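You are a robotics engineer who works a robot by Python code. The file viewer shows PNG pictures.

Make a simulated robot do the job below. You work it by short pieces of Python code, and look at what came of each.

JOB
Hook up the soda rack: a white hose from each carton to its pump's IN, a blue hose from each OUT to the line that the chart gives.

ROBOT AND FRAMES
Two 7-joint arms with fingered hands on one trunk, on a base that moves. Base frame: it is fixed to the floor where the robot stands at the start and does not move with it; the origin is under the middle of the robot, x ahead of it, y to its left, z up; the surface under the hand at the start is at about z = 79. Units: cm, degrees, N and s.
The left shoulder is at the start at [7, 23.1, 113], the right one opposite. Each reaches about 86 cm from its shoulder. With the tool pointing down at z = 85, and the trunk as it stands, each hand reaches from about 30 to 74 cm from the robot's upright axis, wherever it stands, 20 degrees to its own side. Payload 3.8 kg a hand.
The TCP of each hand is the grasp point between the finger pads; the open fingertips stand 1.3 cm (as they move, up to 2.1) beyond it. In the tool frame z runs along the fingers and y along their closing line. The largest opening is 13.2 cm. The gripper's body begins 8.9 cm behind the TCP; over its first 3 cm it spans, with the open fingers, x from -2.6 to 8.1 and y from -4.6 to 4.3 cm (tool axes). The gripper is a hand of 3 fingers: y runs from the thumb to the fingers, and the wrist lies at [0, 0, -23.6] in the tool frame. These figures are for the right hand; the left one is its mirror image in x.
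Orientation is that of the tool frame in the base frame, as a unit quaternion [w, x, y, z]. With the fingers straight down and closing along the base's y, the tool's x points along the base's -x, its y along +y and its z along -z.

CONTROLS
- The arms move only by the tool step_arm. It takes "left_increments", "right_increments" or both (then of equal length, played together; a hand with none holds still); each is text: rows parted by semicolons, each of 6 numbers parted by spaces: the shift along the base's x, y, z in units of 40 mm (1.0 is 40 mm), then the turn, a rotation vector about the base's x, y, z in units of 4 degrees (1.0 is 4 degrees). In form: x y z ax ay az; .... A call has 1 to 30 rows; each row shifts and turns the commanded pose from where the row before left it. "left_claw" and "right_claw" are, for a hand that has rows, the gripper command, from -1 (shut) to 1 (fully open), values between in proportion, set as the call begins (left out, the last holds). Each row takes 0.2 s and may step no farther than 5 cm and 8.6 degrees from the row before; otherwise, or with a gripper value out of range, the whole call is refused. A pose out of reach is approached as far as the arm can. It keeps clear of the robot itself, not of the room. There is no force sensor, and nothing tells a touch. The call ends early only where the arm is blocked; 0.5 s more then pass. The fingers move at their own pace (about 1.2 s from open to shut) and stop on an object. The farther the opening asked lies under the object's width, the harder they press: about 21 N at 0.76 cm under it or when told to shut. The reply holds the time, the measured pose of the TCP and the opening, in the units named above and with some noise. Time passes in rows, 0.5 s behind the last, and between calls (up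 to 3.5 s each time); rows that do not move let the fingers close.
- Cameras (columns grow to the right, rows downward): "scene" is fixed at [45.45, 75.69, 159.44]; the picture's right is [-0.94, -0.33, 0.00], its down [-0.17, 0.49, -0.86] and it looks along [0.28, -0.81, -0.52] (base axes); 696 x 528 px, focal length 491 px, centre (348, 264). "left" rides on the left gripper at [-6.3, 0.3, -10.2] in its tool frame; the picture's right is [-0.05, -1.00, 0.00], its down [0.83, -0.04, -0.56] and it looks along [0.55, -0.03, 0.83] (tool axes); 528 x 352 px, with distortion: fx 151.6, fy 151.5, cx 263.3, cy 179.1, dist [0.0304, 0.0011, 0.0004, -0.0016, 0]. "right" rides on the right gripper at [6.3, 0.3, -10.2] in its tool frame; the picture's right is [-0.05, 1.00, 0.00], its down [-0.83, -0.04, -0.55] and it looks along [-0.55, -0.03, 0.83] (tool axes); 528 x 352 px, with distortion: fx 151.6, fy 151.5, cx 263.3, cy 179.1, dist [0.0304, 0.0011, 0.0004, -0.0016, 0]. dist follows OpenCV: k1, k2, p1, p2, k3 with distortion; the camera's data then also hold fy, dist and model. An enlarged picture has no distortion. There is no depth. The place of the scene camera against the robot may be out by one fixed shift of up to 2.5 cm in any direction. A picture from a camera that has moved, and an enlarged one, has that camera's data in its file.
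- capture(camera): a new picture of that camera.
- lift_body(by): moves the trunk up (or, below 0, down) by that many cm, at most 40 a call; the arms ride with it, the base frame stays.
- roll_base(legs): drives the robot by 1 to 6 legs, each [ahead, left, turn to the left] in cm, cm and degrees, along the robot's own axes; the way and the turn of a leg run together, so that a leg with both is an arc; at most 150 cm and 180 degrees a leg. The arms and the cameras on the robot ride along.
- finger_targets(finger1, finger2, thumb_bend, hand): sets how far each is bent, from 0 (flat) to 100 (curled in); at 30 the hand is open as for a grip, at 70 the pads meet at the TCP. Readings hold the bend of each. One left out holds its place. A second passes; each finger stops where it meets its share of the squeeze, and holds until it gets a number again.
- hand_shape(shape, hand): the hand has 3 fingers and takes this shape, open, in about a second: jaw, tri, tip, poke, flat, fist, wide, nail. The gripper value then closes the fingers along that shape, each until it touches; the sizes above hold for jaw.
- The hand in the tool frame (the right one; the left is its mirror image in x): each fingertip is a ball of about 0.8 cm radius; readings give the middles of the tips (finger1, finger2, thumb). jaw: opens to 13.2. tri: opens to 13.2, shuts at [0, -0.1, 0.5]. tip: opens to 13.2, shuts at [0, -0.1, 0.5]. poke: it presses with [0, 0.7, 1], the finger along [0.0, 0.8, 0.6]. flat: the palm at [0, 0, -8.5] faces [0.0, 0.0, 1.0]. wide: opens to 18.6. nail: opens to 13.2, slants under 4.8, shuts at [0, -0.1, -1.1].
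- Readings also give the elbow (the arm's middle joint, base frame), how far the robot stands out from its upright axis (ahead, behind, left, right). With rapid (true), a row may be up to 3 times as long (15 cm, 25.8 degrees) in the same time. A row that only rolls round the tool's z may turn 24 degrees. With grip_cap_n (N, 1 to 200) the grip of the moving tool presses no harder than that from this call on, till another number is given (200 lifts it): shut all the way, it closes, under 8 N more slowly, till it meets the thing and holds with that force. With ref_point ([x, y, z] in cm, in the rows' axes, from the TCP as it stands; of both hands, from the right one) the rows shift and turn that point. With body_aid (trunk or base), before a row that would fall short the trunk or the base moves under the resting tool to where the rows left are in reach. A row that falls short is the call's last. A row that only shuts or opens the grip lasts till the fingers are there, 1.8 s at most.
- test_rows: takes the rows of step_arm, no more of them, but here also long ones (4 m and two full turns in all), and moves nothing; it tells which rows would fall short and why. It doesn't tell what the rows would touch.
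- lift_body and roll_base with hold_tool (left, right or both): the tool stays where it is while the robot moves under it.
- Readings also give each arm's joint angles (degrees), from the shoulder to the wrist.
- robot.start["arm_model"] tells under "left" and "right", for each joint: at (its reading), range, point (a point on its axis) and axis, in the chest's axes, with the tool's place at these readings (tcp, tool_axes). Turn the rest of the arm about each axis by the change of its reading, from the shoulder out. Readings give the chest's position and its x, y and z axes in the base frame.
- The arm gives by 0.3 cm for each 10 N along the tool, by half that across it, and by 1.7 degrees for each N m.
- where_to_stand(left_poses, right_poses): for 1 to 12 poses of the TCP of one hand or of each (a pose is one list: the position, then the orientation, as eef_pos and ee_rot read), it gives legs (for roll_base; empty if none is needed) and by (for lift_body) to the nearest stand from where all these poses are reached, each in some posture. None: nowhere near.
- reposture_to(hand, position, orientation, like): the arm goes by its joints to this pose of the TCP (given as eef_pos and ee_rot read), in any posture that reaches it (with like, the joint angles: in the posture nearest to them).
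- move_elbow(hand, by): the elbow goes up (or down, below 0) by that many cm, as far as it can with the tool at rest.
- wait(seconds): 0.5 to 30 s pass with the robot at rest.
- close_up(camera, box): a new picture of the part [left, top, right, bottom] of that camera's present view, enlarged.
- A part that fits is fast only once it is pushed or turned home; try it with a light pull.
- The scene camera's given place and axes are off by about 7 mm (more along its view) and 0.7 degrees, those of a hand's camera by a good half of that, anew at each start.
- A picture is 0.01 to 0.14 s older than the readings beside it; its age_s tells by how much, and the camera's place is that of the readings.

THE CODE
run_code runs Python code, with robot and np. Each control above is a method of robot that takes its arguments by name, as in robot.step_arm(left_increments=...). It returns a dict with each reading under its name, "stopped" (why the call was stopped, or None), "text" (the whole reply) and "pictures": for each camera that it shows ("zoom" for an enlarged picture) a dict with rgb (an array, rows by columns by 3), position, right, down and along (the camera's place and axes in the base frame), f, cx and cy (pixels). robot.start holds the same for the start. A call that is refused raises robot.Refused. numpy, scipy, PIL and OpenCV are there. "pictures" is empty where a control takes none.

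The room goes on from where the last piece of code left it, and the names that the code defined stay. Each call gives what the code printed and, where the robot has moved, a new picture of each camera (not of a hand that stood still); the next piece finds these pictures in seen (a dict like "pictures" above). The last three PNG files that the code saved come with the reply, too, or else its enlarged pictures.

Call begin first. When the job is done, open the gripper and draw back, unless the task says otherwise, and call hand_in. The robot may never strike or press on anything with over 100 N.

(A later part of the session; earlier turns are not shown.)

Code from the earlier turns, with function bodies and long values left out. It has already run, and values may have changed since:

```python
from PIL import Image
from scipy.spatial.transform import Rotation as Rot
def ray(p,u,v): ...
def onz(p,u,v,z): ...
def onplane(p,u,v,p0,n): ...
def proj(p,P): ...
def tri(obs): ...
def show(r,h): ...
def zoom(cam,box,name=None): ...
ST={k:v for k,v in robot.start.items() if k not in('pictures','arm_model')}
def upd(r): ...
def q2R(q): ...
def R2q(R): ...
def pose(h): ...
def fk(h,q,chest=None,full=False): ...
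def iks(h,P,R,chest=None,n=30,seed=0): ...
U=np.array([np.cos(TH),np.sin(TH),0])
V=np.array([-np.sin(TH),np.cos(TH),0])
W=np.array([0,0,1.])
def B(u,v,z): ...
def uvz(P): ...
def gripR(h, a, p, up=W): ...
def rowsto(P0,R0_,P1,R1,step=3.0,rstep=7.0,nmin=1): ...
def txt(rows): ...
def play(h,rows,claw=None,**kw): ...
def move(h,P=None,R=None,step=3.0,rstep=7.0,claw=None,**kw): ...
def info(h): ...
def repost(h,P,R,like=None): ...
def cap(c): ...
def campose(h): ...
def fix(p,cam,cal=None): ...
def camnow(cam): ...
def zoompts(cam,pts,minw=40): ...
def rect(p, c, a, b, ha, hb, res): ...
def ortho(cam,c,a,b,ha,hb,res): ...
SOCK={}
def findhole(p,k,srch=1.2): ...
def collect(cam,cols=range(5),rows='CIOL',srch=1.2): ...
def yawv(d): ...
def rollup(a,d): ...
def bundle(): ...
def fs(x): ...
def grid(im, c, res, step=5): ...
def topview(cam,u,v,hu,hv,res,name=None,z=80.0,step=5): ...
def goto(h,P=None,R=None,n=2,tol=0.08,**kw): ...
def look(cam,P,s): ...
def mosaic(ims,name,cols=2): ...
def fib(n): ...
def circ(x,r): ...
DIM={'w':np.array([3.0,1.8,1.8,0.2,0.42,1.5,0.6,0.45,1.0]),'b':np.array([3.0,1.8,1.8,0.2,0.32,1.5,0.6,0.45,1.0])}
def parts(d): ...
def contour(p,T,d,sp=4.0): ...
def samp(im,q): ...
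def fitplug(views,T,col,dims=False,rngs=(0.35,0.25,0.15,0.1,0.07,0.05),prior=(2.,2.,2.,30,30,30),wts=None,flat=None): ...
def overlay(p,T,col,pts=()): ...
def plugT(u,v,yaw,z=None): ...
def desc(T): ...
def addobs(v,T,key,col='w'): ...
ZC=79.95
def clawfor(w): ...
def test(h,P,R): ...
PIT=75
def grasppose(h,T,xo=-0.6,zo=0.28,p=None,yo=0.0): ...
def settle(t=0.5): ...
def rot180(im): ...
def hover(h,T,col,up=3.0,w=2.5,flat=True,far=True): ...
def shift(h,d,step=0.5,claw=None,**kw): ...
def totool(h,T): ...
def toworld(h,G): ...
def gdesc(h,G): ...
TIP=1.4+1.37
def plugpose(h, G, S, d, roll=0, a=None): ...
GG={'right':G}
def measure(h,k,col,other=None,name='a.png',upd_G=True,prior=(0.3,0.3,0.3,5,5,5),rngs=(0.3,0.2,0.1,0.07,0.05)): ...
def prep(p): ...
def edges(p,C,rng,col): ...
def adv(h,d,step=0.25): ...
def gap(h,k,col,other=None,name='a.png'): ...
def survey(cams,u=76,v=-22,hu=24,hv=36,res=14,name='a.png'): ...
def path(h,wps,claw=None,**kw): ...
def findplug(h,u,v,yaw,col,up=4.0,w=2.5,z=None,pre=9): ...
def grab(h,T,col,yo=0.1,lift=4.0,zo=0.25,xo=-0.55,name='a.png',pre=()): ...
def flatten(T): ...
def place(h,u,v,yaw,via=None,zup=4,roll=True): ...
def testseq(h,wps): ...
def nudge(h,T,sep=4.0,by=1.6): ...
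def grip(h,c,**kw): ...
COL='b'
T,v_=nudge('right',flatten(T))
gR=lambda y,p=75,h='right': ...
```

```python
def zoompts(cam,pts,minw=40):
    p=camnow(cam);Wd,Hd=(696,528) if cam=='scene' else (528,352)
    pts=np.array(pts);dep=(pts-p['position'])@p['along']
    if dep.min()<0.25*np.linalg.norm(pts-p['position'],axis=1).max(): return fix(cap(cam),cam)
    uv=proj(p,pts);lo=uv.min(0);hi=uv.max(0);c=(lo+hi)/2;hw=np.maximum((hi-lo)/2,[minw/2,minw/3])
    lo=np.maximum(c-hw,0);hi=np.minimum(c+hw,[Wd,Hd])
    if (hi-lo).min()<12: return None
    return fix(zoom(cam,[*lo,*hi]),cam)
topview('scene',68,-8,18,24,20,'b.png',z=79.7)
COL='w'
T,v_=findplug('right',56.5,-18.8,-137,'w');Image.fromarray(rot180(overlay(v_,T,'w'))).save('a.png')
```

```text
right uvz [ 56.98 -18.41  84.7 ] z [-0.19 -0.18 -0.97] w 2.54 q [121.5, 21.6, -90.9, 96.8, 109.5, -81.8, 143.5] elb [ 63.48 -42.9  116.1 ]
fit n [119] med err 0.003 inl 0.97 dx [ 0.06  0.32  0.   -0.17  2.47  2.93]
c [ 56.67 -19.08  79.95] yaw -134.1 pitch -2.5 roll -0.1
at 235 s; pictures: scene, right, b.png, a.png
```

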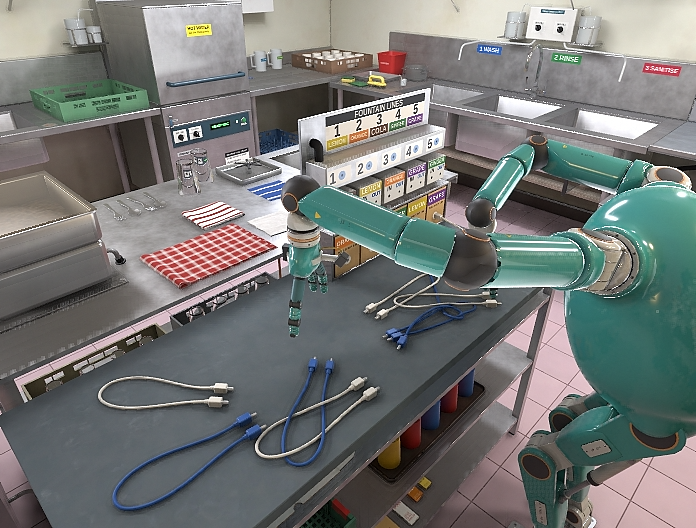

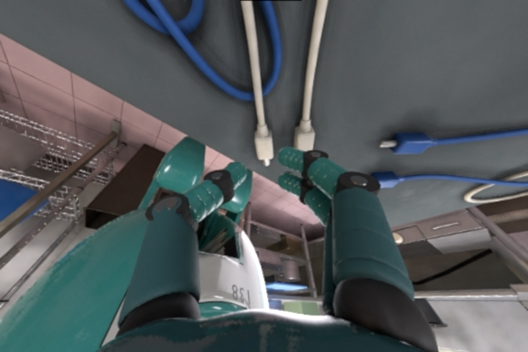

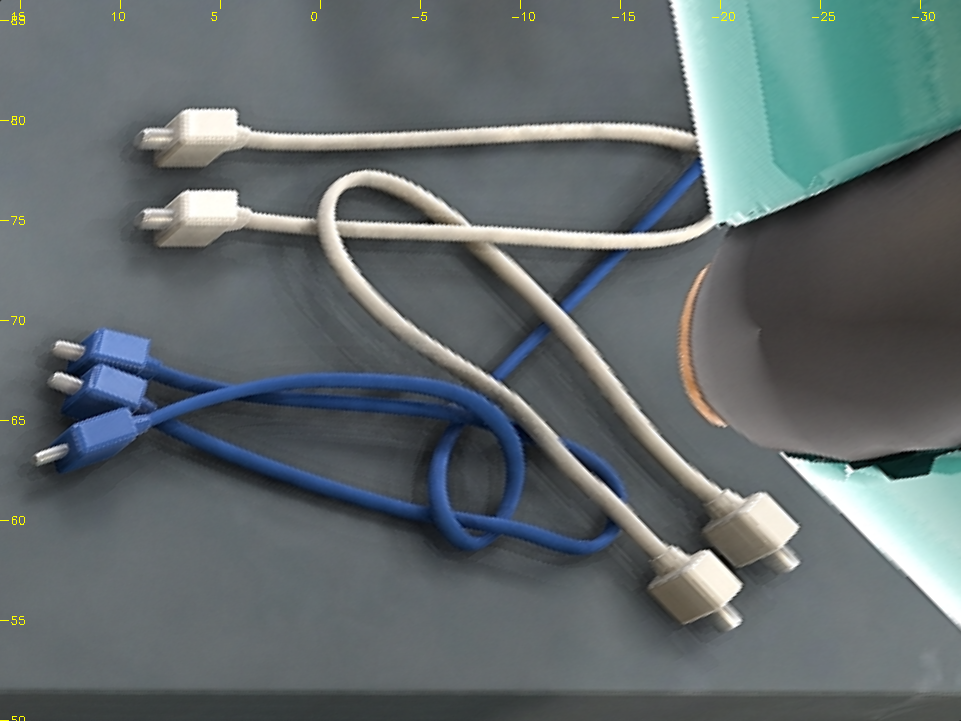

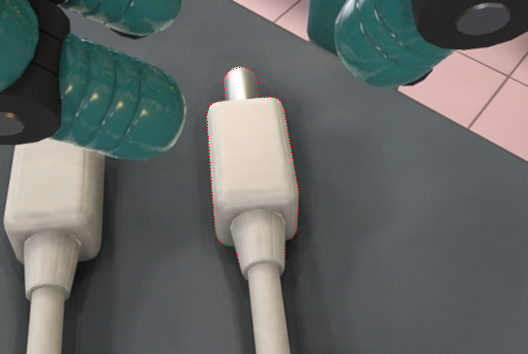

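```python
T,v_=nudge('right',flatten(T))
grab('right',flatten(T),'w',yo=0,xo=-0.48,pre=[rot180(overlay(v_,T,'w'))])
```

```text
fit n [119] med err 0.003 inl 1.00 dx [ 0.05 -0.05  0.07 -0.08  2.45  0.01]
c [ 56.6  -19.08  80.03] yaw -134.1 pitch -2.4 roll -0.1
w 1.44 [[1.28, 1.47, 0.51], [-1.22, 1.56, 0.49], [-0.05, -1.39, 0.26]]
fit n [69] med err 0.006 inl 0.90 dx [ 0.43  0.02 -0.5  -1.99  2.68  4.49]
w 1.42 grip c [ 1.08 -0.08 -0.74] yaw -1.9 pitch -0.5 roll -1.9
at 245 s; pictures: scene, right, a.png
```

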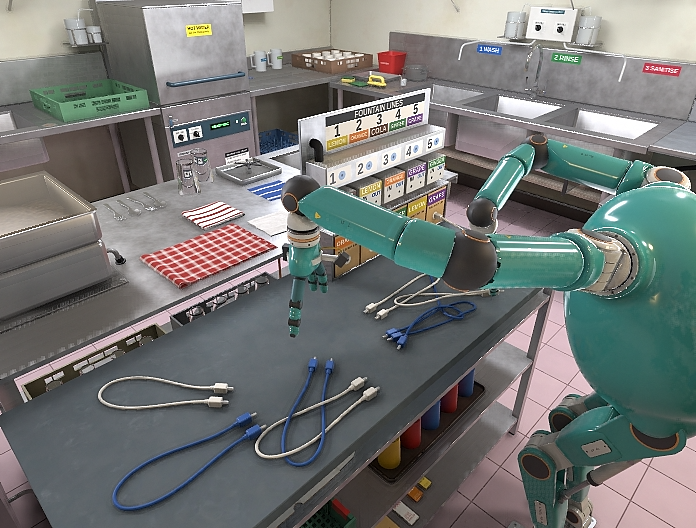

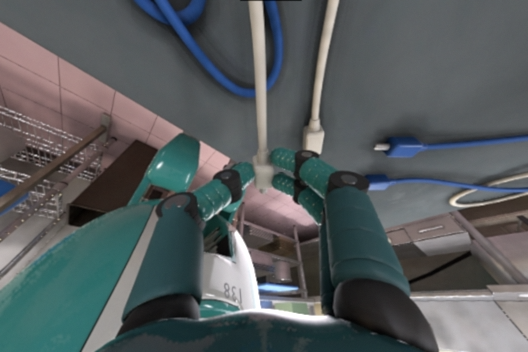

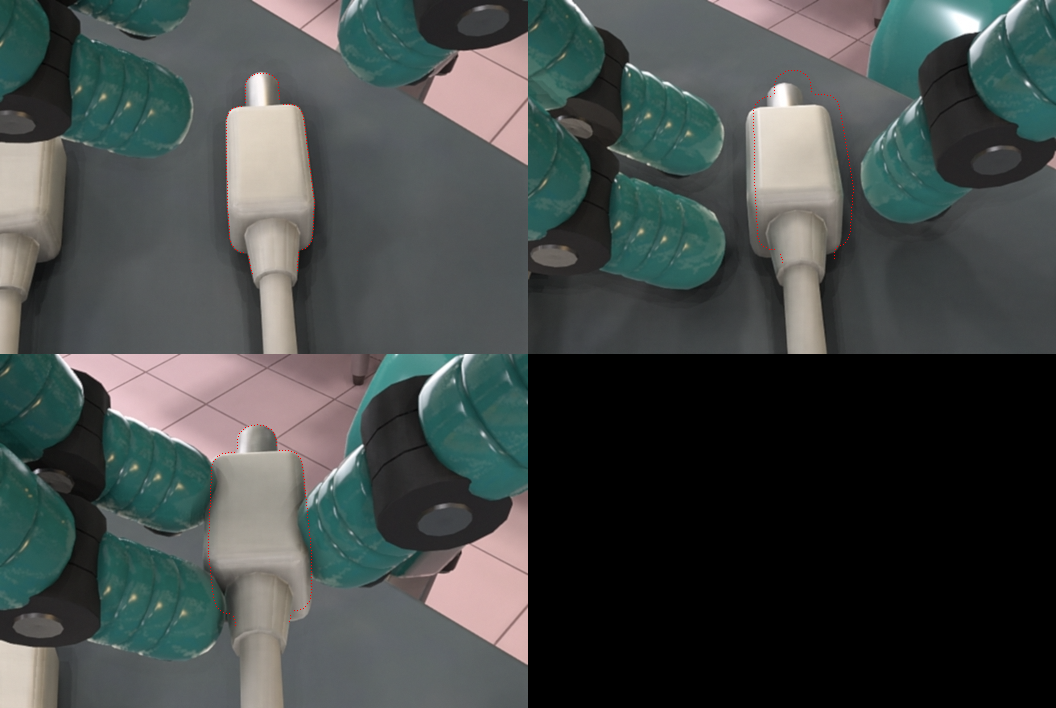

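```python
def setG(h,c,yaw,pitch,roll=0):
    R=gripR(h,U,PIT);Rp=np.stack([U,V,W],1)@Rot.from_euler('ZYX',[yaw,-pitch,roll],degrees=True).as_matrix()
    GG[h]=(R.T@(B(*c)+R[:,2]*0.47),R.T@Rp)
setG('right',(0.55,-0.08,-0.27),-2,1,-2);print(gdesc('right',GG['right']))
path('right',[(B(61,-21,94),gR(-105),2),(B(76,-24,93),gR(-40),2),(B(85,-25,88),gR(0),2)]);settle()
def refit(h,col,prior=(0.2,0.2,0.06,6,6,6),rngs=(0.3,0.2,0.1,0.07,0.05)):
    T=toworld(h,GG[h]);v=look(h,T[0],4.5);T=fitplug([v],T,col,rngs=rngs,prior=prior);GG[h]=totool(h,T);print('grip',gdesc(h,GG[h]));return rot180(overlay(v,T,col))
im=refit('right','w')
P,R=plugpose('right',GG['right'],SOCK['C2'],2.2)
path('right',[(P-U*1.5,R,1.5),(P,R,0.7)])
path('left',[(B(80,5,100),gripR('left',yawv(-50),80),3),(B(86,-6,92),gripR('left',yawv(-85),70),3),(B(87,-8.5,86.5),None,2)],claw=1);settle();info('left');info('right')
def two(h,k,col,other,name='a.png',extra=(),rngs=(0.4,0.3,0.2,0.1,0.07,0.05)):
    T=toworld(h,GG[h]);S=SOCK[k];mid=(T[0]+S)/2
    v=look(h,mid,max(4.0,np.linalg.norm(T[0]-S)*0.6+1.2));v2=look(other,mid,4.5 if other!='scene' else 7)
    vs=[]
    for p in (v,v2):
        f=findhole(p,k,0.6);print(p['cam'],'hole',None if f is None else uvz(f[1]-S))
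        if p is v: Sx=S if f is None else f[1]
        elif f is not None: p['position']=p['position']+(Sx-f[1])
        vs.append(p)
    T1=fitplug(vs[:1],T,col,rngs=(0.3,0.2,0.1,0.07,0.05),prior=(0.2,0.2,0.06,5,5,5));print('mono',uvz(Sx-T1[0]-T1[1][:,0]*TIP))
    T=fitplug(vs,T1,col,rngs=rngs,prior=(0.4,0.4,0.3,6,6,6));GG[h]=totool(h,T);tip=T[0]+T[1][:,0]*TIP
    print('grip',gdesc(h,GG[h]),'| world',desc(T));print('hole-tip',uvz(Sx-tip))
    ims=[overlay(p,T,col,[Sx,tip]) for p in vs]
    mosaic([rot180(i) if p['cam']!='scene' else i for i,p in zip(ims,vs)]+list(extra),name)
    return Sx-tip,T
d,T=two('right','C2','w','left',extra=[im])
```

```text
c [ 0.55 -0.08 -0.27] yaw -2.0 pitch 1.0 roll -2.0
fit n [69] med err 0.005 inl 0.84 dx [ 0.27  0.13  0.01  1.17 -3.5  -5.81]
grip c [ 0.82  0.05 -0.26] yaw -7.7 pitch 4.6 roll -0.5
left uvz [87.14 -8.55 86.57] z [ 0.03 -0.34 -0.94] w 13.19 q [104.8, 56.2, -81.0, 67.6, 112.6, -70.4, -144.6] elb [ 60.4   13.75 112.24]
right uvz [ 91.03 -25.35  84.61] z [ 0.18  0.03 -0.98] w 1.3 q [112.7, 23.5, -83.9, 45.1, 90.9, -74.8, -51.2] elb [ 64.22 -45.02 110.96]
right hole [ 0.   -0.02 -0.05]
left hole [ 0.   -0.03  0.01]
fit n [49] med err 0.004 inl 0.96 dx [-0.06  0.02 -0.01 -2.16  0.44 -0.37]
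mono [ 2.38 -0.08 -0.01]
fit n [49, 88] med err 0.006 inl 0.91 dx [ 0.02  0.01 -0.04 -0.49 -1.05 -0.27]
grip c [ 0.8   0.07 -0.32] yaw -8.3 pitch 5.3 roll -3.2 | world c [ 91.87 -25.16  83.77] yaw -0.7 pitch 0.5 roll -3.4
hole-tip [ 2.36 -0.07 -0.02]
at 257 s; pictures: scene, right, left, a.png
```

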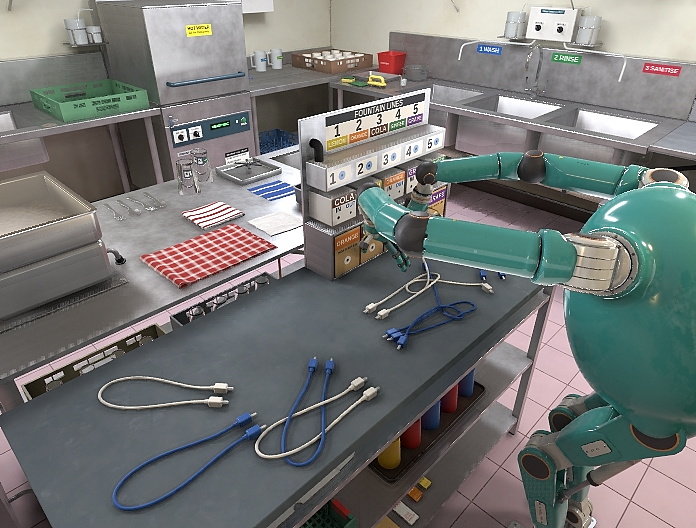

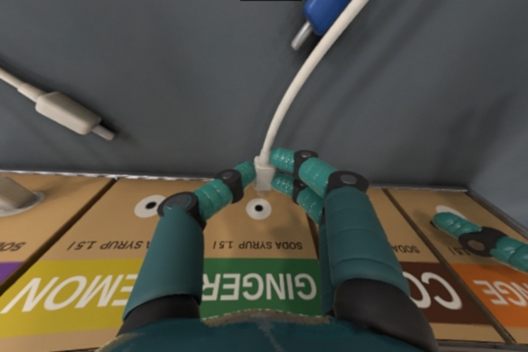

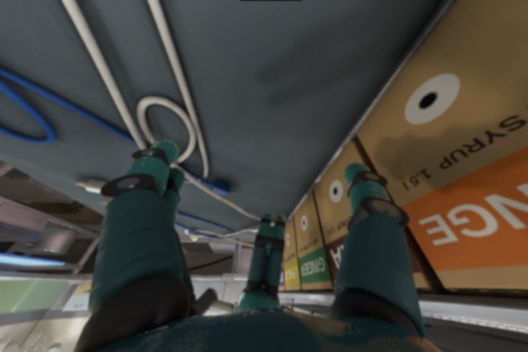

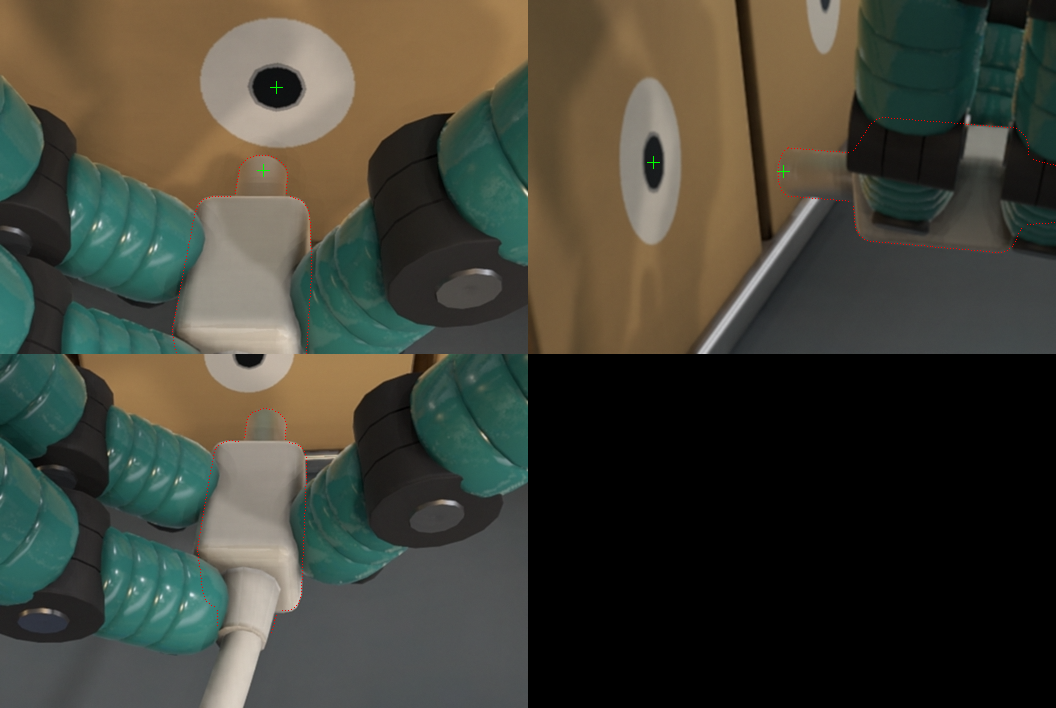

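```python
def pics(k,cams,s=4):
    out=[]
    for c_ in cams:
        im=look(c_,SOCK[k]-U*1.2,s if c_!='scene' else 7)['rgb'];out.append(rot180(im) if c_!='scene' else im)
    return out
def enter(h,k,d,cams,depth=0.6):
    du=d@U;lat=d-U*du;n=max(1,int(np.ceil((du-0.6)/0.5)))
    rows=[np.r_[(lat+U*0.2)/4,0,0,0]]+[np.r_[U*(du-0.6)/n/4,0,0,0]]*n+[np.zeros(6)]+[np.r_[U*(0.4+depth)/5/4,0,0,0]]*5
    P0=pose(h)[0];play(h,rows);settle();print('asked',uvz(d+U*depth),'got',uvz(pose(h)[0]-P0))
    mosaic(pics(k,cams),'a.png')
enter('right','C2',d,['right','left'])
```

```text
asked [ 2.96 -0.07 -0.02] got [2.67 0.01 0.08]
at 261 s; pictures: scene, right, a.png
```

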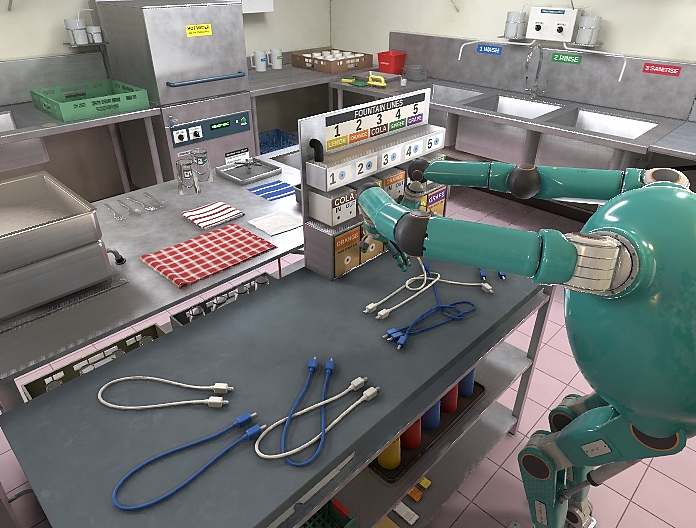

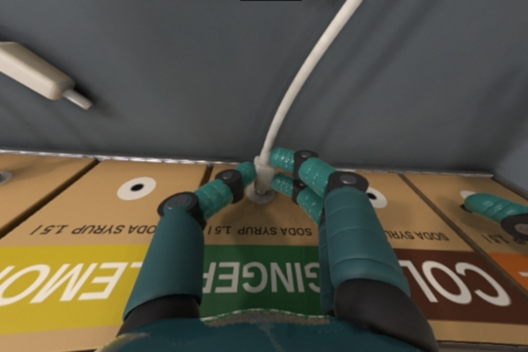

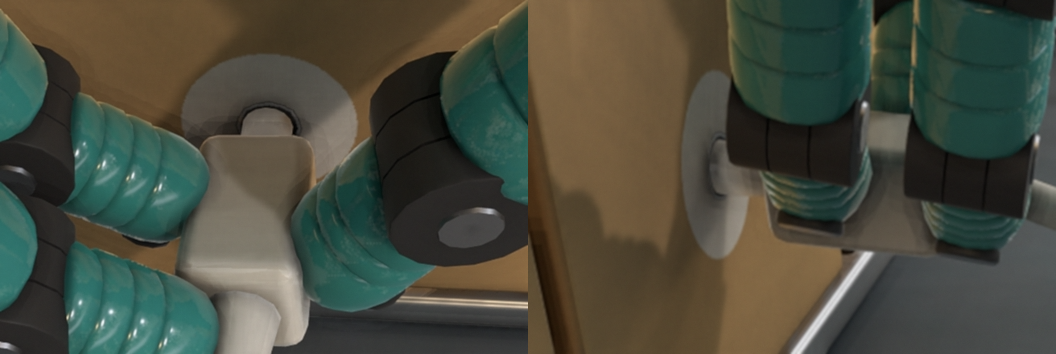

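```python
def push(h,k,cams,by=1.45):
    P0=pose(h)[0];shift(h,U*by,0.15);settle();print('push',by,'got',uvz(pose(h)[0]-P0));return pics(k,cams)
def release(h,k,col,cams,back=0.8,w=2.7,out=B(-1.0,0,3.5)):
    P0=pose(h)[0];shift(h,-U*back,0.2);settle();print('pull',back,'got',uvz(pose(h)[0]-P0))
    grip(h,clawfor(w));shift(h,out,0.8);settle()
    vs=[look(c_,SOCK[k]-U*1.2,4 if c_!='scene' else 7) for c_ in cams];ims=[]
    for v in vs:
        T=fitplug([v],(SOCK[k]-U*1.4,np.stack([U,V,W],1)),col,prior=(1,0.15,0.15,10,2,2));print(v['cam'],desc(T),'gap',uvz(SOCK[k]-T[0]-U*1.4))
        ims.append(rot180(v['rgb']) if v['cam']!='scene' else v['rgb'])
    return ims
ims=push('right','C2',['right','left'])
ims+=release('right','C2','w',['right','left']);mosaic(ims,'a.png')
```

```text
push 1.45 got [ 0.01 -0.03  0.03]
pull 0.8 got [-0.52 -0.05  0.  ]
w 2.76 [[1.23, 2.2, 0.48], [-1.15, 2.21, 0.53], [0.03, -2.32, 0.42]]
fit n [21] med err 0.014 inl 0.86 dx [  0.06  -0.04  -0.   -14.27   2.51  -0.46]
right c [ 95.66 -25.28  83.82] yaw -0.8 pitch -2.4 roll -14.3 gap [-0.06  0.04  0.  ]
fit n [32] med err 0.012 inl 0.84 dx [-0.27  0.01 -0.01  1.98  0.77  2.41]
left c [ 95.33 -25.23  83.81] yaw 2.4 pitch -0.7 roll 2.0 gap [ 0.27 -0.01  0.01]
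at 266 s; pictures: scene, right, a.png
```

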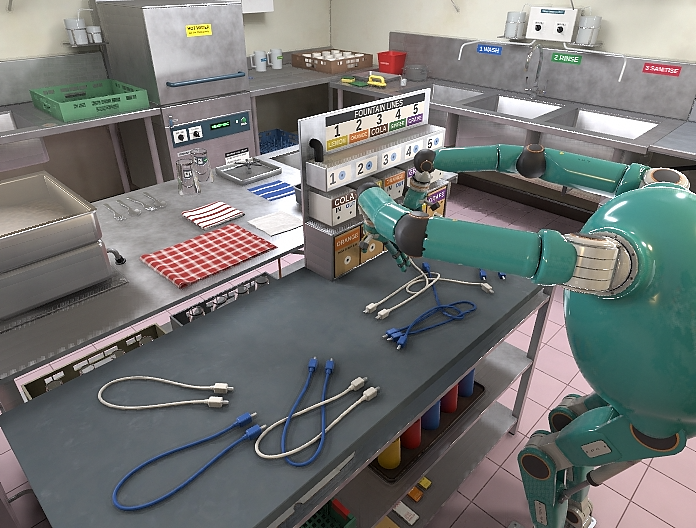

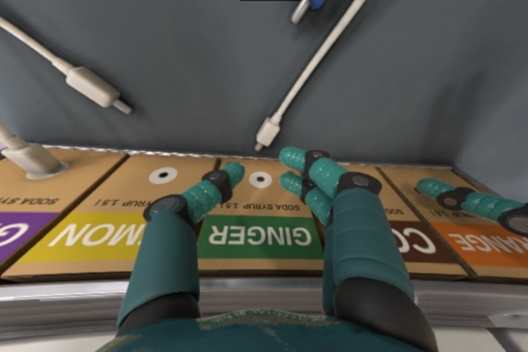

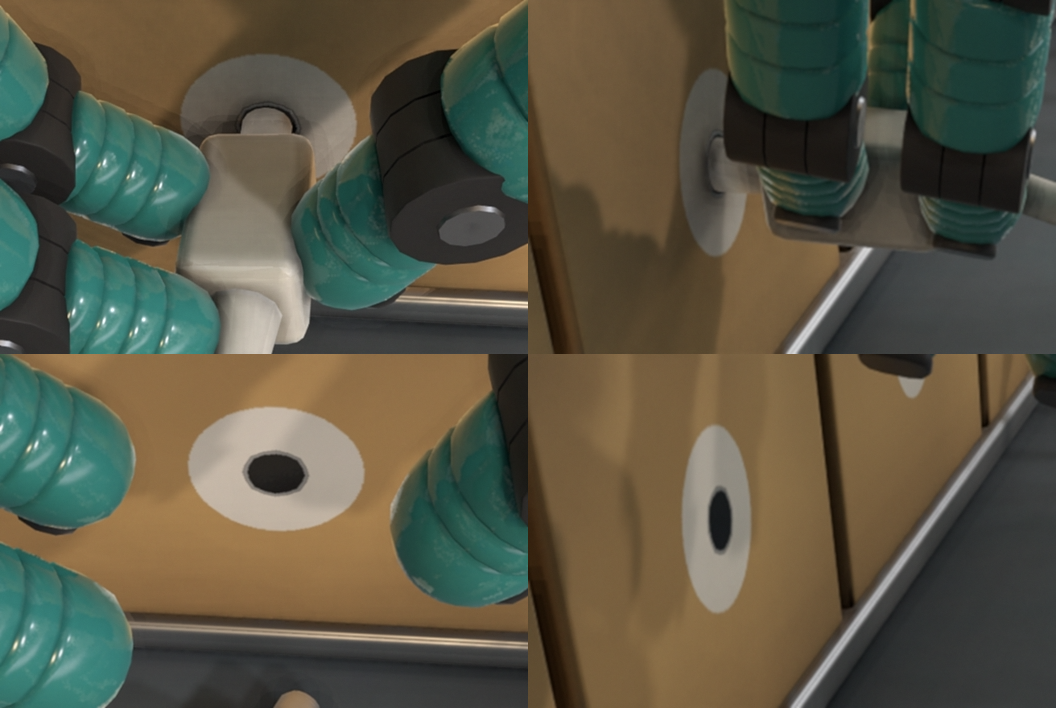

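```python
STD=('t:','left_','right_','trunk travel','robot x','stands out','chest ','right joints allow','left joints allow')
class Short(Exception): pass
def play(h,rows,claw=None,strict=True,**kw):
    for i in range(0,len(rows),30):
        a={h+'_increments':txt(rows[i:i+30])}
        if claw is not None: a[h+'_claw']=float(claw)
        r=upd(robot.step_arm(**a,**kw))
        ex=[l for l in r['text'].split('\n') if not l.startswith(STD)]
        if ex or r['stopped']:
            print('NOTE',r['stopped'],ex)
            if strict and (r['stopped'] or any('short' in l for l in ex)): raise Short()
            if r['stopped']: break
    return r
P,R=plugpose('right',GG['right'],SOCK['C2'],-2.1);print(test('right',P,R));info('right')
P,R=plugpose('right',GG['right'],SOCK['C2'],-0.3);print(test('right',P,R))
print([k for k in ST.keys()])
```

```text
right hand would fall short: row 1 (row 1: the arm is stretched; short by 2.0 cm and 0.0 degrees; the last pose is in reach with the trunk moved by -5.0 cm; with body_aid the robot looks for a place from which the rows are in reach)
right fingertips at the last pose, as now bent (base frame): [[75.3, -61.0, 84.0], [77.6, -61.6, 84.5], [75.2, -65.6, 84.3]]
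right uvz [ 92.2  -25.54  88.09] z [ 0.18  0.03 -0.98] w 2.73 q [116.9, 22.1, -86.3, 39.0, 96.1, -76.7, -55.6] elb [ 63.88 -43.57 112.92]
every row is in reach
right fingertips at the last pose, as now bent (base frame): [[73.7, -60.2, 84.0], [76.0, -60.9, 84.5], [73.5, -64.9, 84.3]]
['stopped', 'text', 't', 'left_eef_pos', 'left_ee_rot', 'left_gripper_width', 'left_shape', 'left_bend', 'left_fingertips', 'left_joint angles', 'left_elbow', 'right_eef_pos', 'right_ee_rot', 'right_gripper_width', 'right_shape', 'right_bend', 'right_fingertips', 'right_joint angles', 'right_elbow', 'trunk travel left (down, up)', 'robot x, y, heading', 'stands out', 'chest position', 'chest axes', "right joints allow a turn about the tool's z of", "left joints allow a turn about the tool's z of", 'stopped in leg 1', 'right hand out of reach, approached as far as the arm can']
at 266 s; pictures: scene
```

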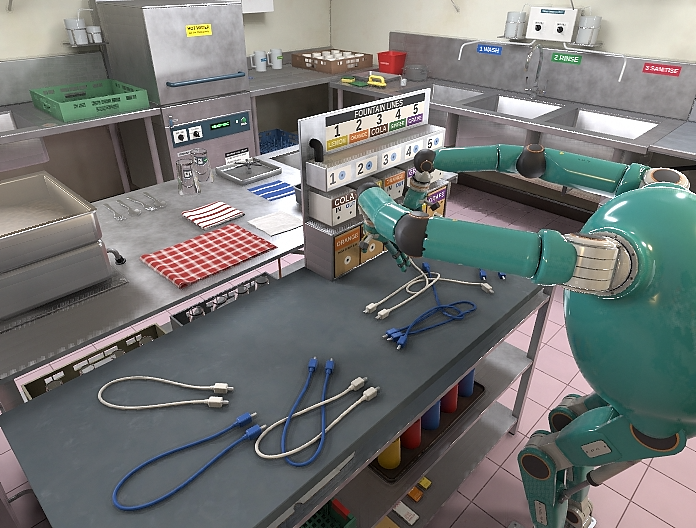

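```python
def play(h,rows,claw=None,strict=True,**kw):
    for i in range(0,len(rows),30):
        a={h+'_increments':txt(rows[i:i+30])}
        if claw is not None: a[h+'_claw']=float(claw)
        r=upd(robot.step_arm(**a,**kw))
        ex=[l for l in r['text'].split('\n') if not l.startswith(STD)]
        if ex or r['stopped']:
            print('NOTE',r['stopped'],ex)
            if strict and (r['stopped'] or any(('short' in l or 'out of reach' in l) for l in ex)): raise Short()
            break
    return r
def base():
    x,y,th=ST['robot x, y, heading'];p=uvz([x,y,0]);return p[0],p[1],th+25
def drive(u,v,hd,**kw):
    u0,v0,h0=base();d=np.array([u-u0,v-v0]);a=np.radians(h0);legs=[]
    if np.linalg.norm(d)>0.5: legs.append([float(d[0]*np.cos(a)+d[1]*np.sin(a)),float(-d[0]*np.sin(a)+d[1]*np.cos(a)),0])
    if abs(hd-h0)>0.5: legs.append([0,0,float(hd-h0)])
    if legs:
        r=upd(robot.roll_base(legs=legs,**kw))
        if r['stopped']: print('BASE',r['stopped'])
    print('base',np.round(base(),1))
path('right',[(B(86,-27,96),None,2),(B(68,-48,102),gR(-25,75),3)])
path('left',[(B(83,-5,97),None,2),(B(68,-2,102),gR(-25,75,'left'),3)])
drive(23.3,-20,25);info('right');info('left');print(ST['stands out'])
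for k in ['C2','C1','C0','I2','I1','L2','L1']:
    print(k,test('right',*plugpose('right',GG['right'],SOCK[k],-2.5)).split('\n')[0][:110])
```

```text
base [ 23.3 -20.2  24.7]
right uvz [ 72.95 -22.71 101.86] z [ 0.26 -0.   -0.97] w 2.73 q [127.7, 83.6, -80.9, 126.1, 99.7, -91.2, 5.0] elb [ 66.52 -52.61 123.66]
left uvz [ 53.68  19.15 102.11] z [ 0.26  0.   -0.97] w 13.19 q [125.3, 92.3, -80.5, 126.2, 104.6, -79.9, -52.8] elb [ 22.    34.98 122.54]
[48.8, 28.0, 57.4, 54.4]
C2 every row is in reach
C1 every row is in reach
C0 every row is in reach
I2 every row is in reach
I1 every row is in reach
L2 every row is in reach
L1 right hand would fall short: row 1 (row 1: the arm is stretched; short by 1.1 cm and 0.0 degrees; no clear pos
at 276 s; pictures: scene, right, left
```

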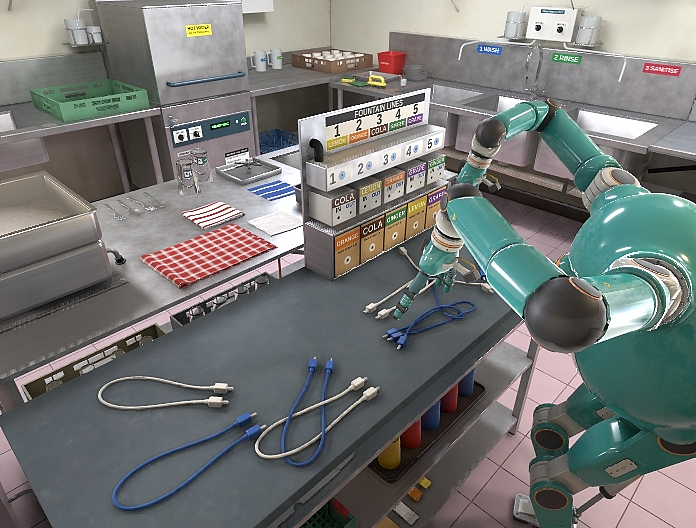

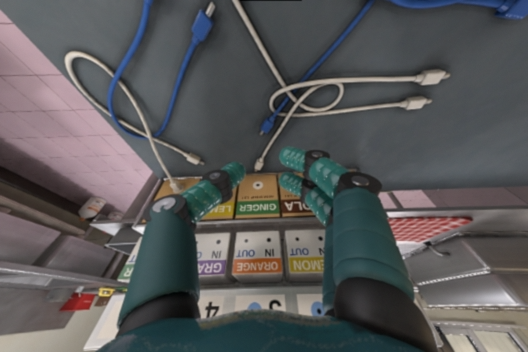

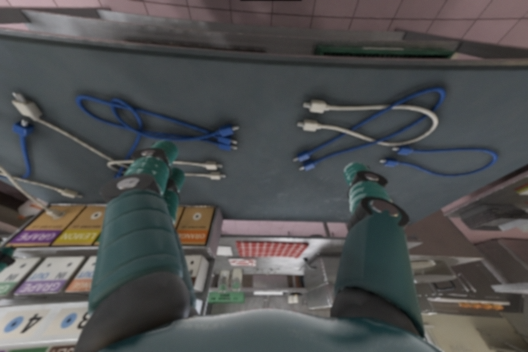

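```python
topview('right',81,-22,17,26,18,'a.png',z=80.2);
```

```text
at 276 s; pictures: a.png
```

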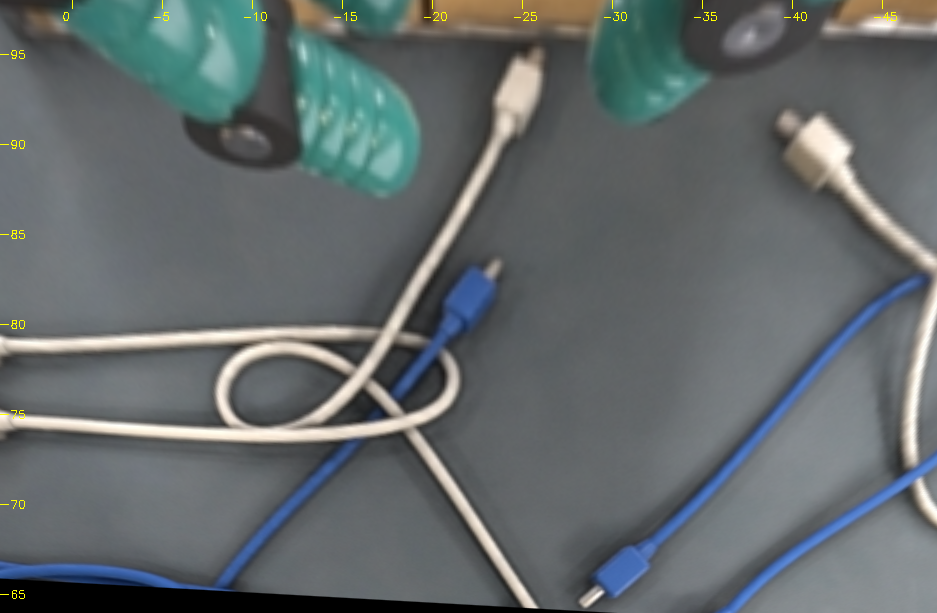

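```python
def grab(h,T,col,yo=0.0,lift=4.0,zo=0.25,xo=-0.5,name='a.png',pre=(),liftv=None,p=None):
    P,R=grasppose(h,T,yo=yo,zo=zo,xo=xo,p=p)
    G=(R.T@(T[0]-P),R.T@T[1])
    path(h,[(P+T[1][:,2]*2.0,R,1.0),(P,R,0.5)]);settle()
    grip(h,-1);settle();shift(h,W*lift if liftv is None else liftv,0.8);settle(1.0)
    s=1 if h=='right' else -1
    G=(G[0]+G[1][:,0]*0.25+np.array([0,yo,0]),G[1]@Rot.from_rotvec([0,-0.05,-0.13*s]).as_matrix())
    v2=look(h,toworld(h,G)[0],4.5)
    Th=fitplug([v2],toworld(h,G),col,rngs=(0.4,0.3,0.2,0.1,0.07,0.05),prior=(0.3,0.3,0.06,8,8,8));GG[h]=totool(h,Th);print('w',ST[h+'_gripper_width'],'grip',gdesc(h,GG[h]))
    mosaic(list(pre)+[rot180(overlay(v2,Th,col))],name,cols=2)
def okfit(T,u,v,yaw):
    c=uvz(T[0]);a=uvz(T[1][:,0]);return FQ['inl']>0.85 and FQ['n']>70 and abs(c[2]-ZC)<0.25 and abs(a[2])<0.07
FQ={}
_fit=fitplug
import io,contextlib,re
def fitplug(*a,**k):
    b=io.StringIO()
    with contextlib.redirect_stdout(b): r=_fit(*a,**k)
    s=b.getvalue();m=re.search(r'n \[(.*?)\].*inl (\S+)',s);FQ['n']=sum(map(int,m.group(1).split(',')));FQ['inl']=float(m.group(2));print(s.strip());return r
T,v_=findplug('right',92.6,-24.8,-22,'w');im=rot180(overlay(v_,T,'w'));mosaic([im],'a.png')
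if okfit(T,0,0,0): grab('right',flatten(T),'w',pre=[im],liftv=B(-2,0,4))
```

```text
right uvz [ 91.81 -24.62  84.71] z [ 0.24 -0.1  -0.97] w 2.61 q [107.4, 69.6, -91.5, 87.6, 83.8, -73.9, 0.8] elb [ 71.14 -46.56 115.61]
fit n [120] med err 0.004 inl 1.00 dx [ 0.08  0.12  0.03  0.02  1.36 -3.33]
c [ 92.72 -24.72  79.98] yaw -25.3 pitch -1.4 roll -0.0
w 1.29 [[1.3, 1.19, 0.45], [-1.27, 1.33, 0.54], [0.01, -1.36, 0.31]]
fit n [63] med err 0.003 inl 0.97 dx [-0.03 -0.12 -0.13 -3.46  1.78 -1.27]
w 1.3 grip c [ 0.71 -0.11 -0.39] yaw -8.8 pitch 1.1 roll -3.2
at 286 s; pictures: scene, right, a.png
```

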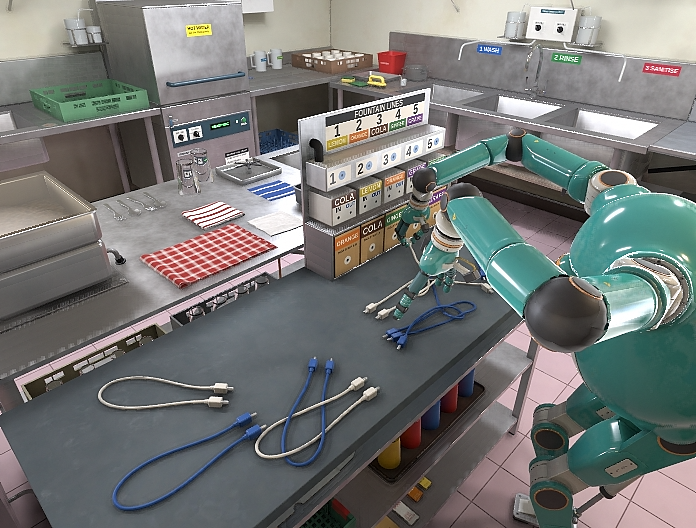

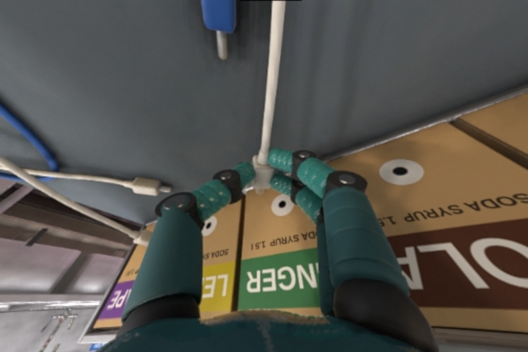

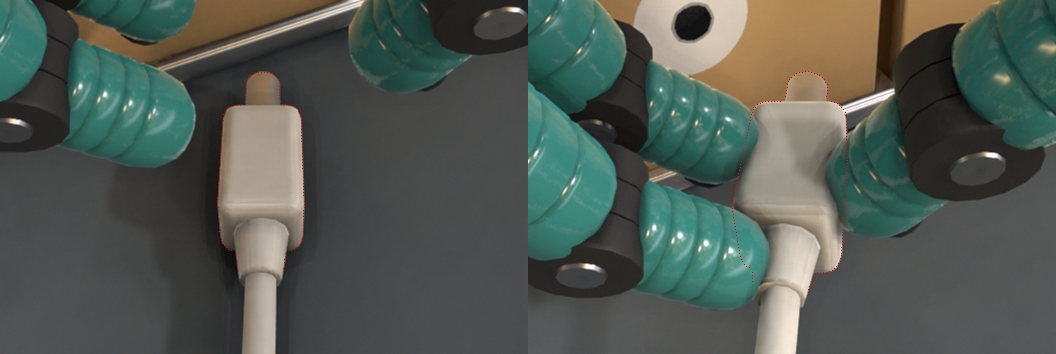

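```python
def approach(h,k,d=2.2,roll=0,via=()):
    P,R=plugpose(h,GG[h],SOCK[k],d,roll)
    t=testseq(h,[(a,b if b is not None else R) for a,b,c in via]+[(P,R),(P+U*(d+3.2),R)])
    if 'every row' not in t: print(t);raise Short()
    path(h,[(a,b if b is not None else R,c) for a,b,c in via]+[(P-U*1.5,R,2),(P,R,0.7)]);settle();info(h)
def observe(o,k,du=-11,dv=20,dz=2.5,yaw=-45,p=38,via=()):
    s=1 if o=='left' else -1
    for back in (0,2,4,6,9,12):
        P=SOCK[k]+B(du-back,s*dv,dz);R=gR(yaw*s,p,o);Pv=P+B(-6,s*3,6)
        t=testseq(o,[(a,b) for a,b,c in via]+[(Pv,R),(P,R)])
        if 'every row' in t: break
    else: print(t);raise Short()
    path(o,list(via)+[(Pv,R,3),(P,R,2)],claw=1);settle();info(o)
approach('right','C2');observe('left','C2')
d,T=two('right','C2','w','left')
```

```text
right uvz [ 91.19 -25.22  84.73] z [ 0.23  0.04 -0.97] w 1.3 q [106.4, 76.2, -91.3, 92.9, 86.8, -65.9, -31.1] elb [ 70.07 -50.39 115.69]
left uvz [85.83 -5.18 86.14] z [ 0.56 -0.55 -0.62] w 13.19 q [98.7, 34.8, -76.2, 73.1, 98.1, -31.0, -109.6] elb [ 46.7   22.28 105.57]
right hole [-0.    0.04  0.06]
left hole [ 0.   -0.2  -0.13]
fit n [48] med err 0.004 inl 0.92 dx [-0.01  0.21 -0.03  0.28 -0.16 -0.21]
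mono [ 2.23 -0.16  0.01]
fit n [48, 79] med err 0.006 inl 0.94 dx [-0.07  0.    0.01 -0.2  -1.51 -0.26]
grip c [ 0.67  0.1  -0.42] yaw -9.2 pitch 2.8 roll -3.1 | world c [ 91.93 -25.01  83.88] yaw -0.8 pitch 1.5 roll -3.2
hole-tip [ 2.3  -0.15 -0.07]
at 293 s; pictures: scene, right, left, a.png
```

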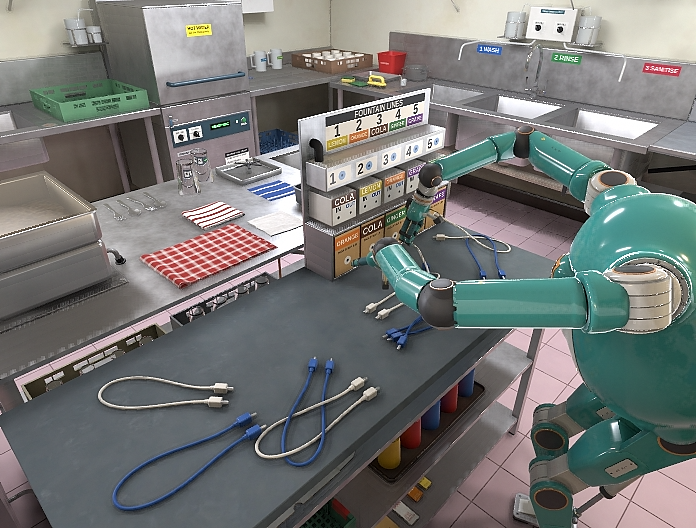

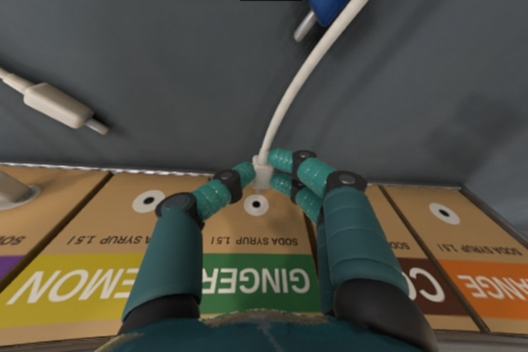

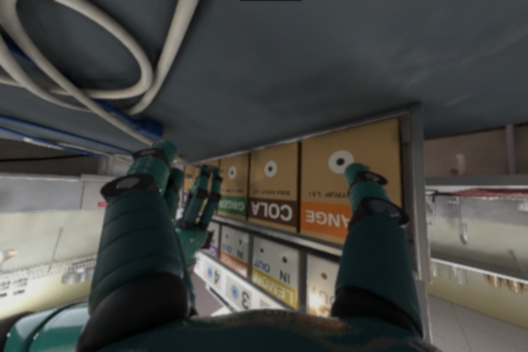

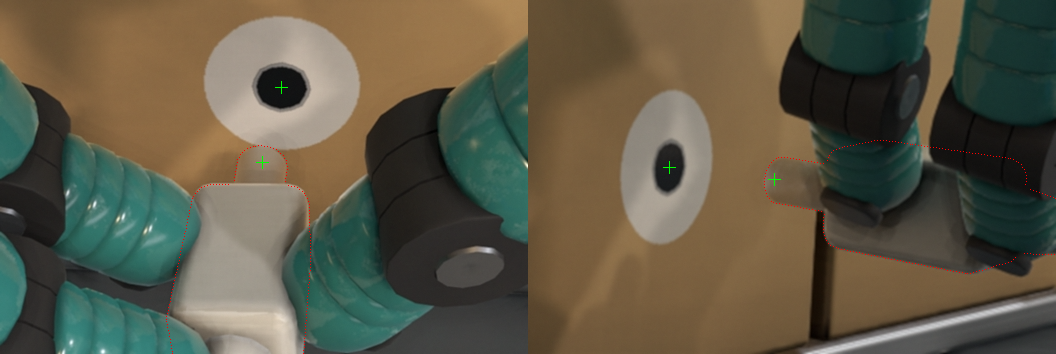

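```python
def enter(h,k,d,cams,depth=0.6):
    du=d@U;lat=d-U*du;n=max(1,int(np.ceil((du-0.6)/0.5)))
    rows=[np.r_[(lat+U*0.2)/4,0,0,0]]+[np.r_[U*(du-0.6)/n/4,0,0,0]]*n+[np.zeros(6)]+[np.r_[U*(0.4+depth)/5/4,0,0,0]]*5
    P0=pose(h)[0];play(h,rows);settle();got=pose(h)[0]-P0;print('asked',uvz(d+U*depth),'got',uvz(got))
    return pics(k,cams),du+depth-got@U
def insert(h,k,d,cams):
    ims,lag=enter(h,k,d,cams)
    if lag<0.3: ims+=push(h,k,cams)
    mosaic(ims,'a.png')
insert('right','C2',d,['right','left'])
```

```text
asked [ 2.9  -0.15 -0.07] got [ 2.64 -0.06 -0.16]
push 1.45 got [ 0.93 -0.03  0.01]
at 299 s; pictures: scene, right, a.png
```

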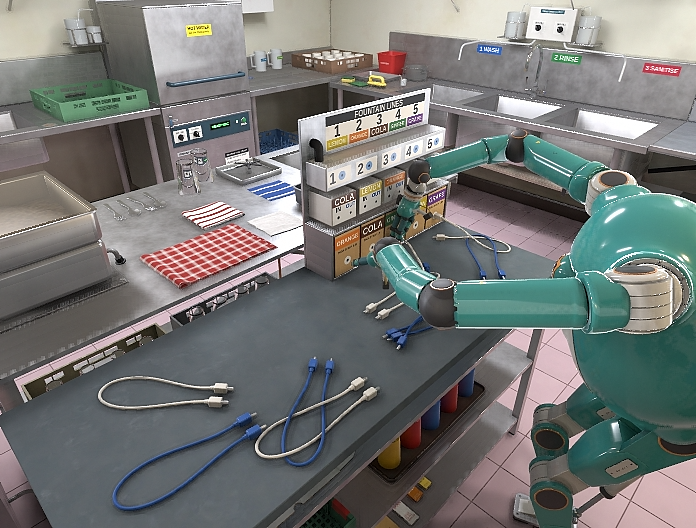

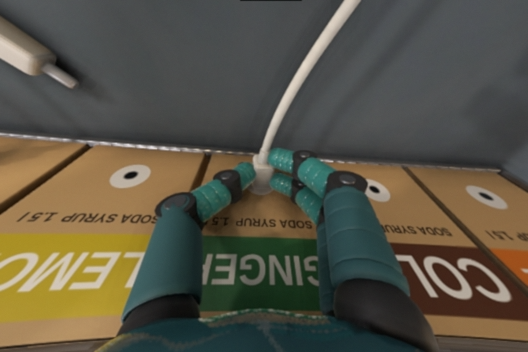

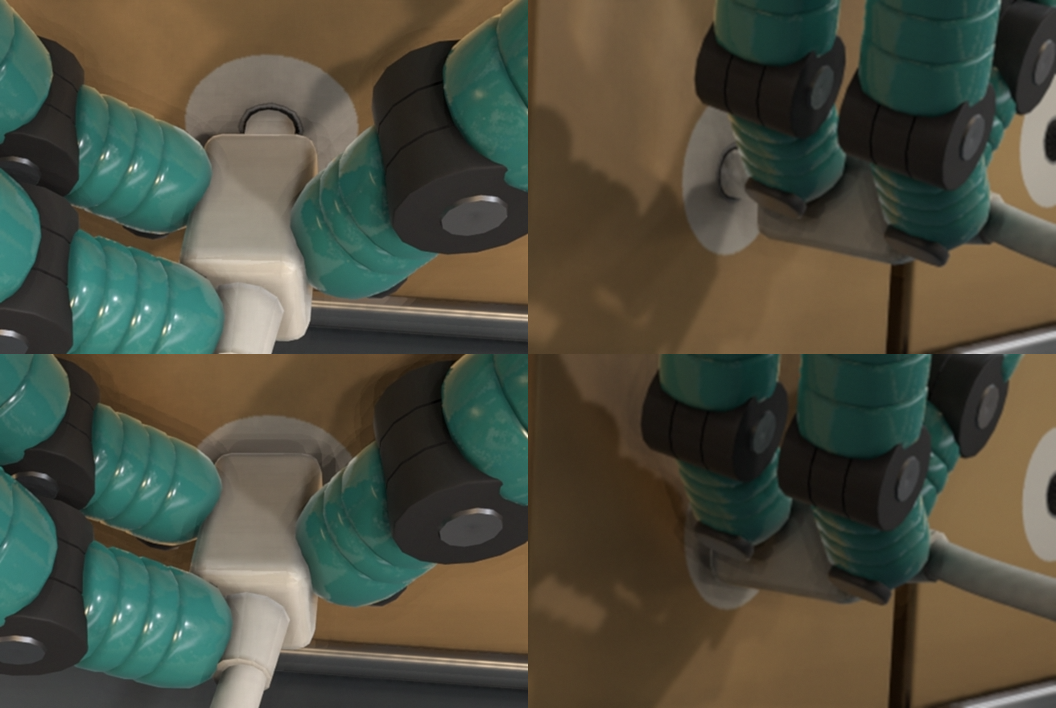

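```python
ims=release('right','C2','w',['right','left']);mosaic(ims,'a.png')
shift('right',B(-6,0,8),2.0)
path('left',[(B(76,2,97),None,2.5),(B(62,28,104),gR(10,80,'left'),3)])
move('right',B(76,-8,97),gR(45,85));settle();info('right')
topview('right',76,-10,16,24,18,'b.png',z=80.2);
```

```text
pull 0.8 got [ 0.03 -0.02  0.02]
w 2.95 [[1.17, 2.21, 0.45], [-1.2, 2.21, 0.51], [-0.02, -2.32, 0.43]]
fit n [101] med err 0.003 inl 0.95 dx [-0.01 -0.09  0.06 -4.57  1.05 -0.62]
right c [ 95.59 -25.33  83.88] yaw -0.7 pitch -1.0 roll -4.6 gap [ 0.01  0.09 -0.06]
fit n [95] med err 0.005 inl 1.00 dx [ 0.06 -0.01  0.02 -3.39 -1.07  0.01]
left c [ 95.66 -25.25  83.84] yaw 0.0 pitch 1.1 roll -3.4 gap [-0.06  0.01 -0.02]
right uvz [76.04 -8.17 97.15] z [ 0.05  0.07 -1.  ] w 2.79 q [119.8, 58.1, -80.9, 96.5, 101.5, -85.3, -45.8] elb [ 71.32 -39.08 120.41]
at 311 s; pictures: scene, right, left, a.png, b.png
```

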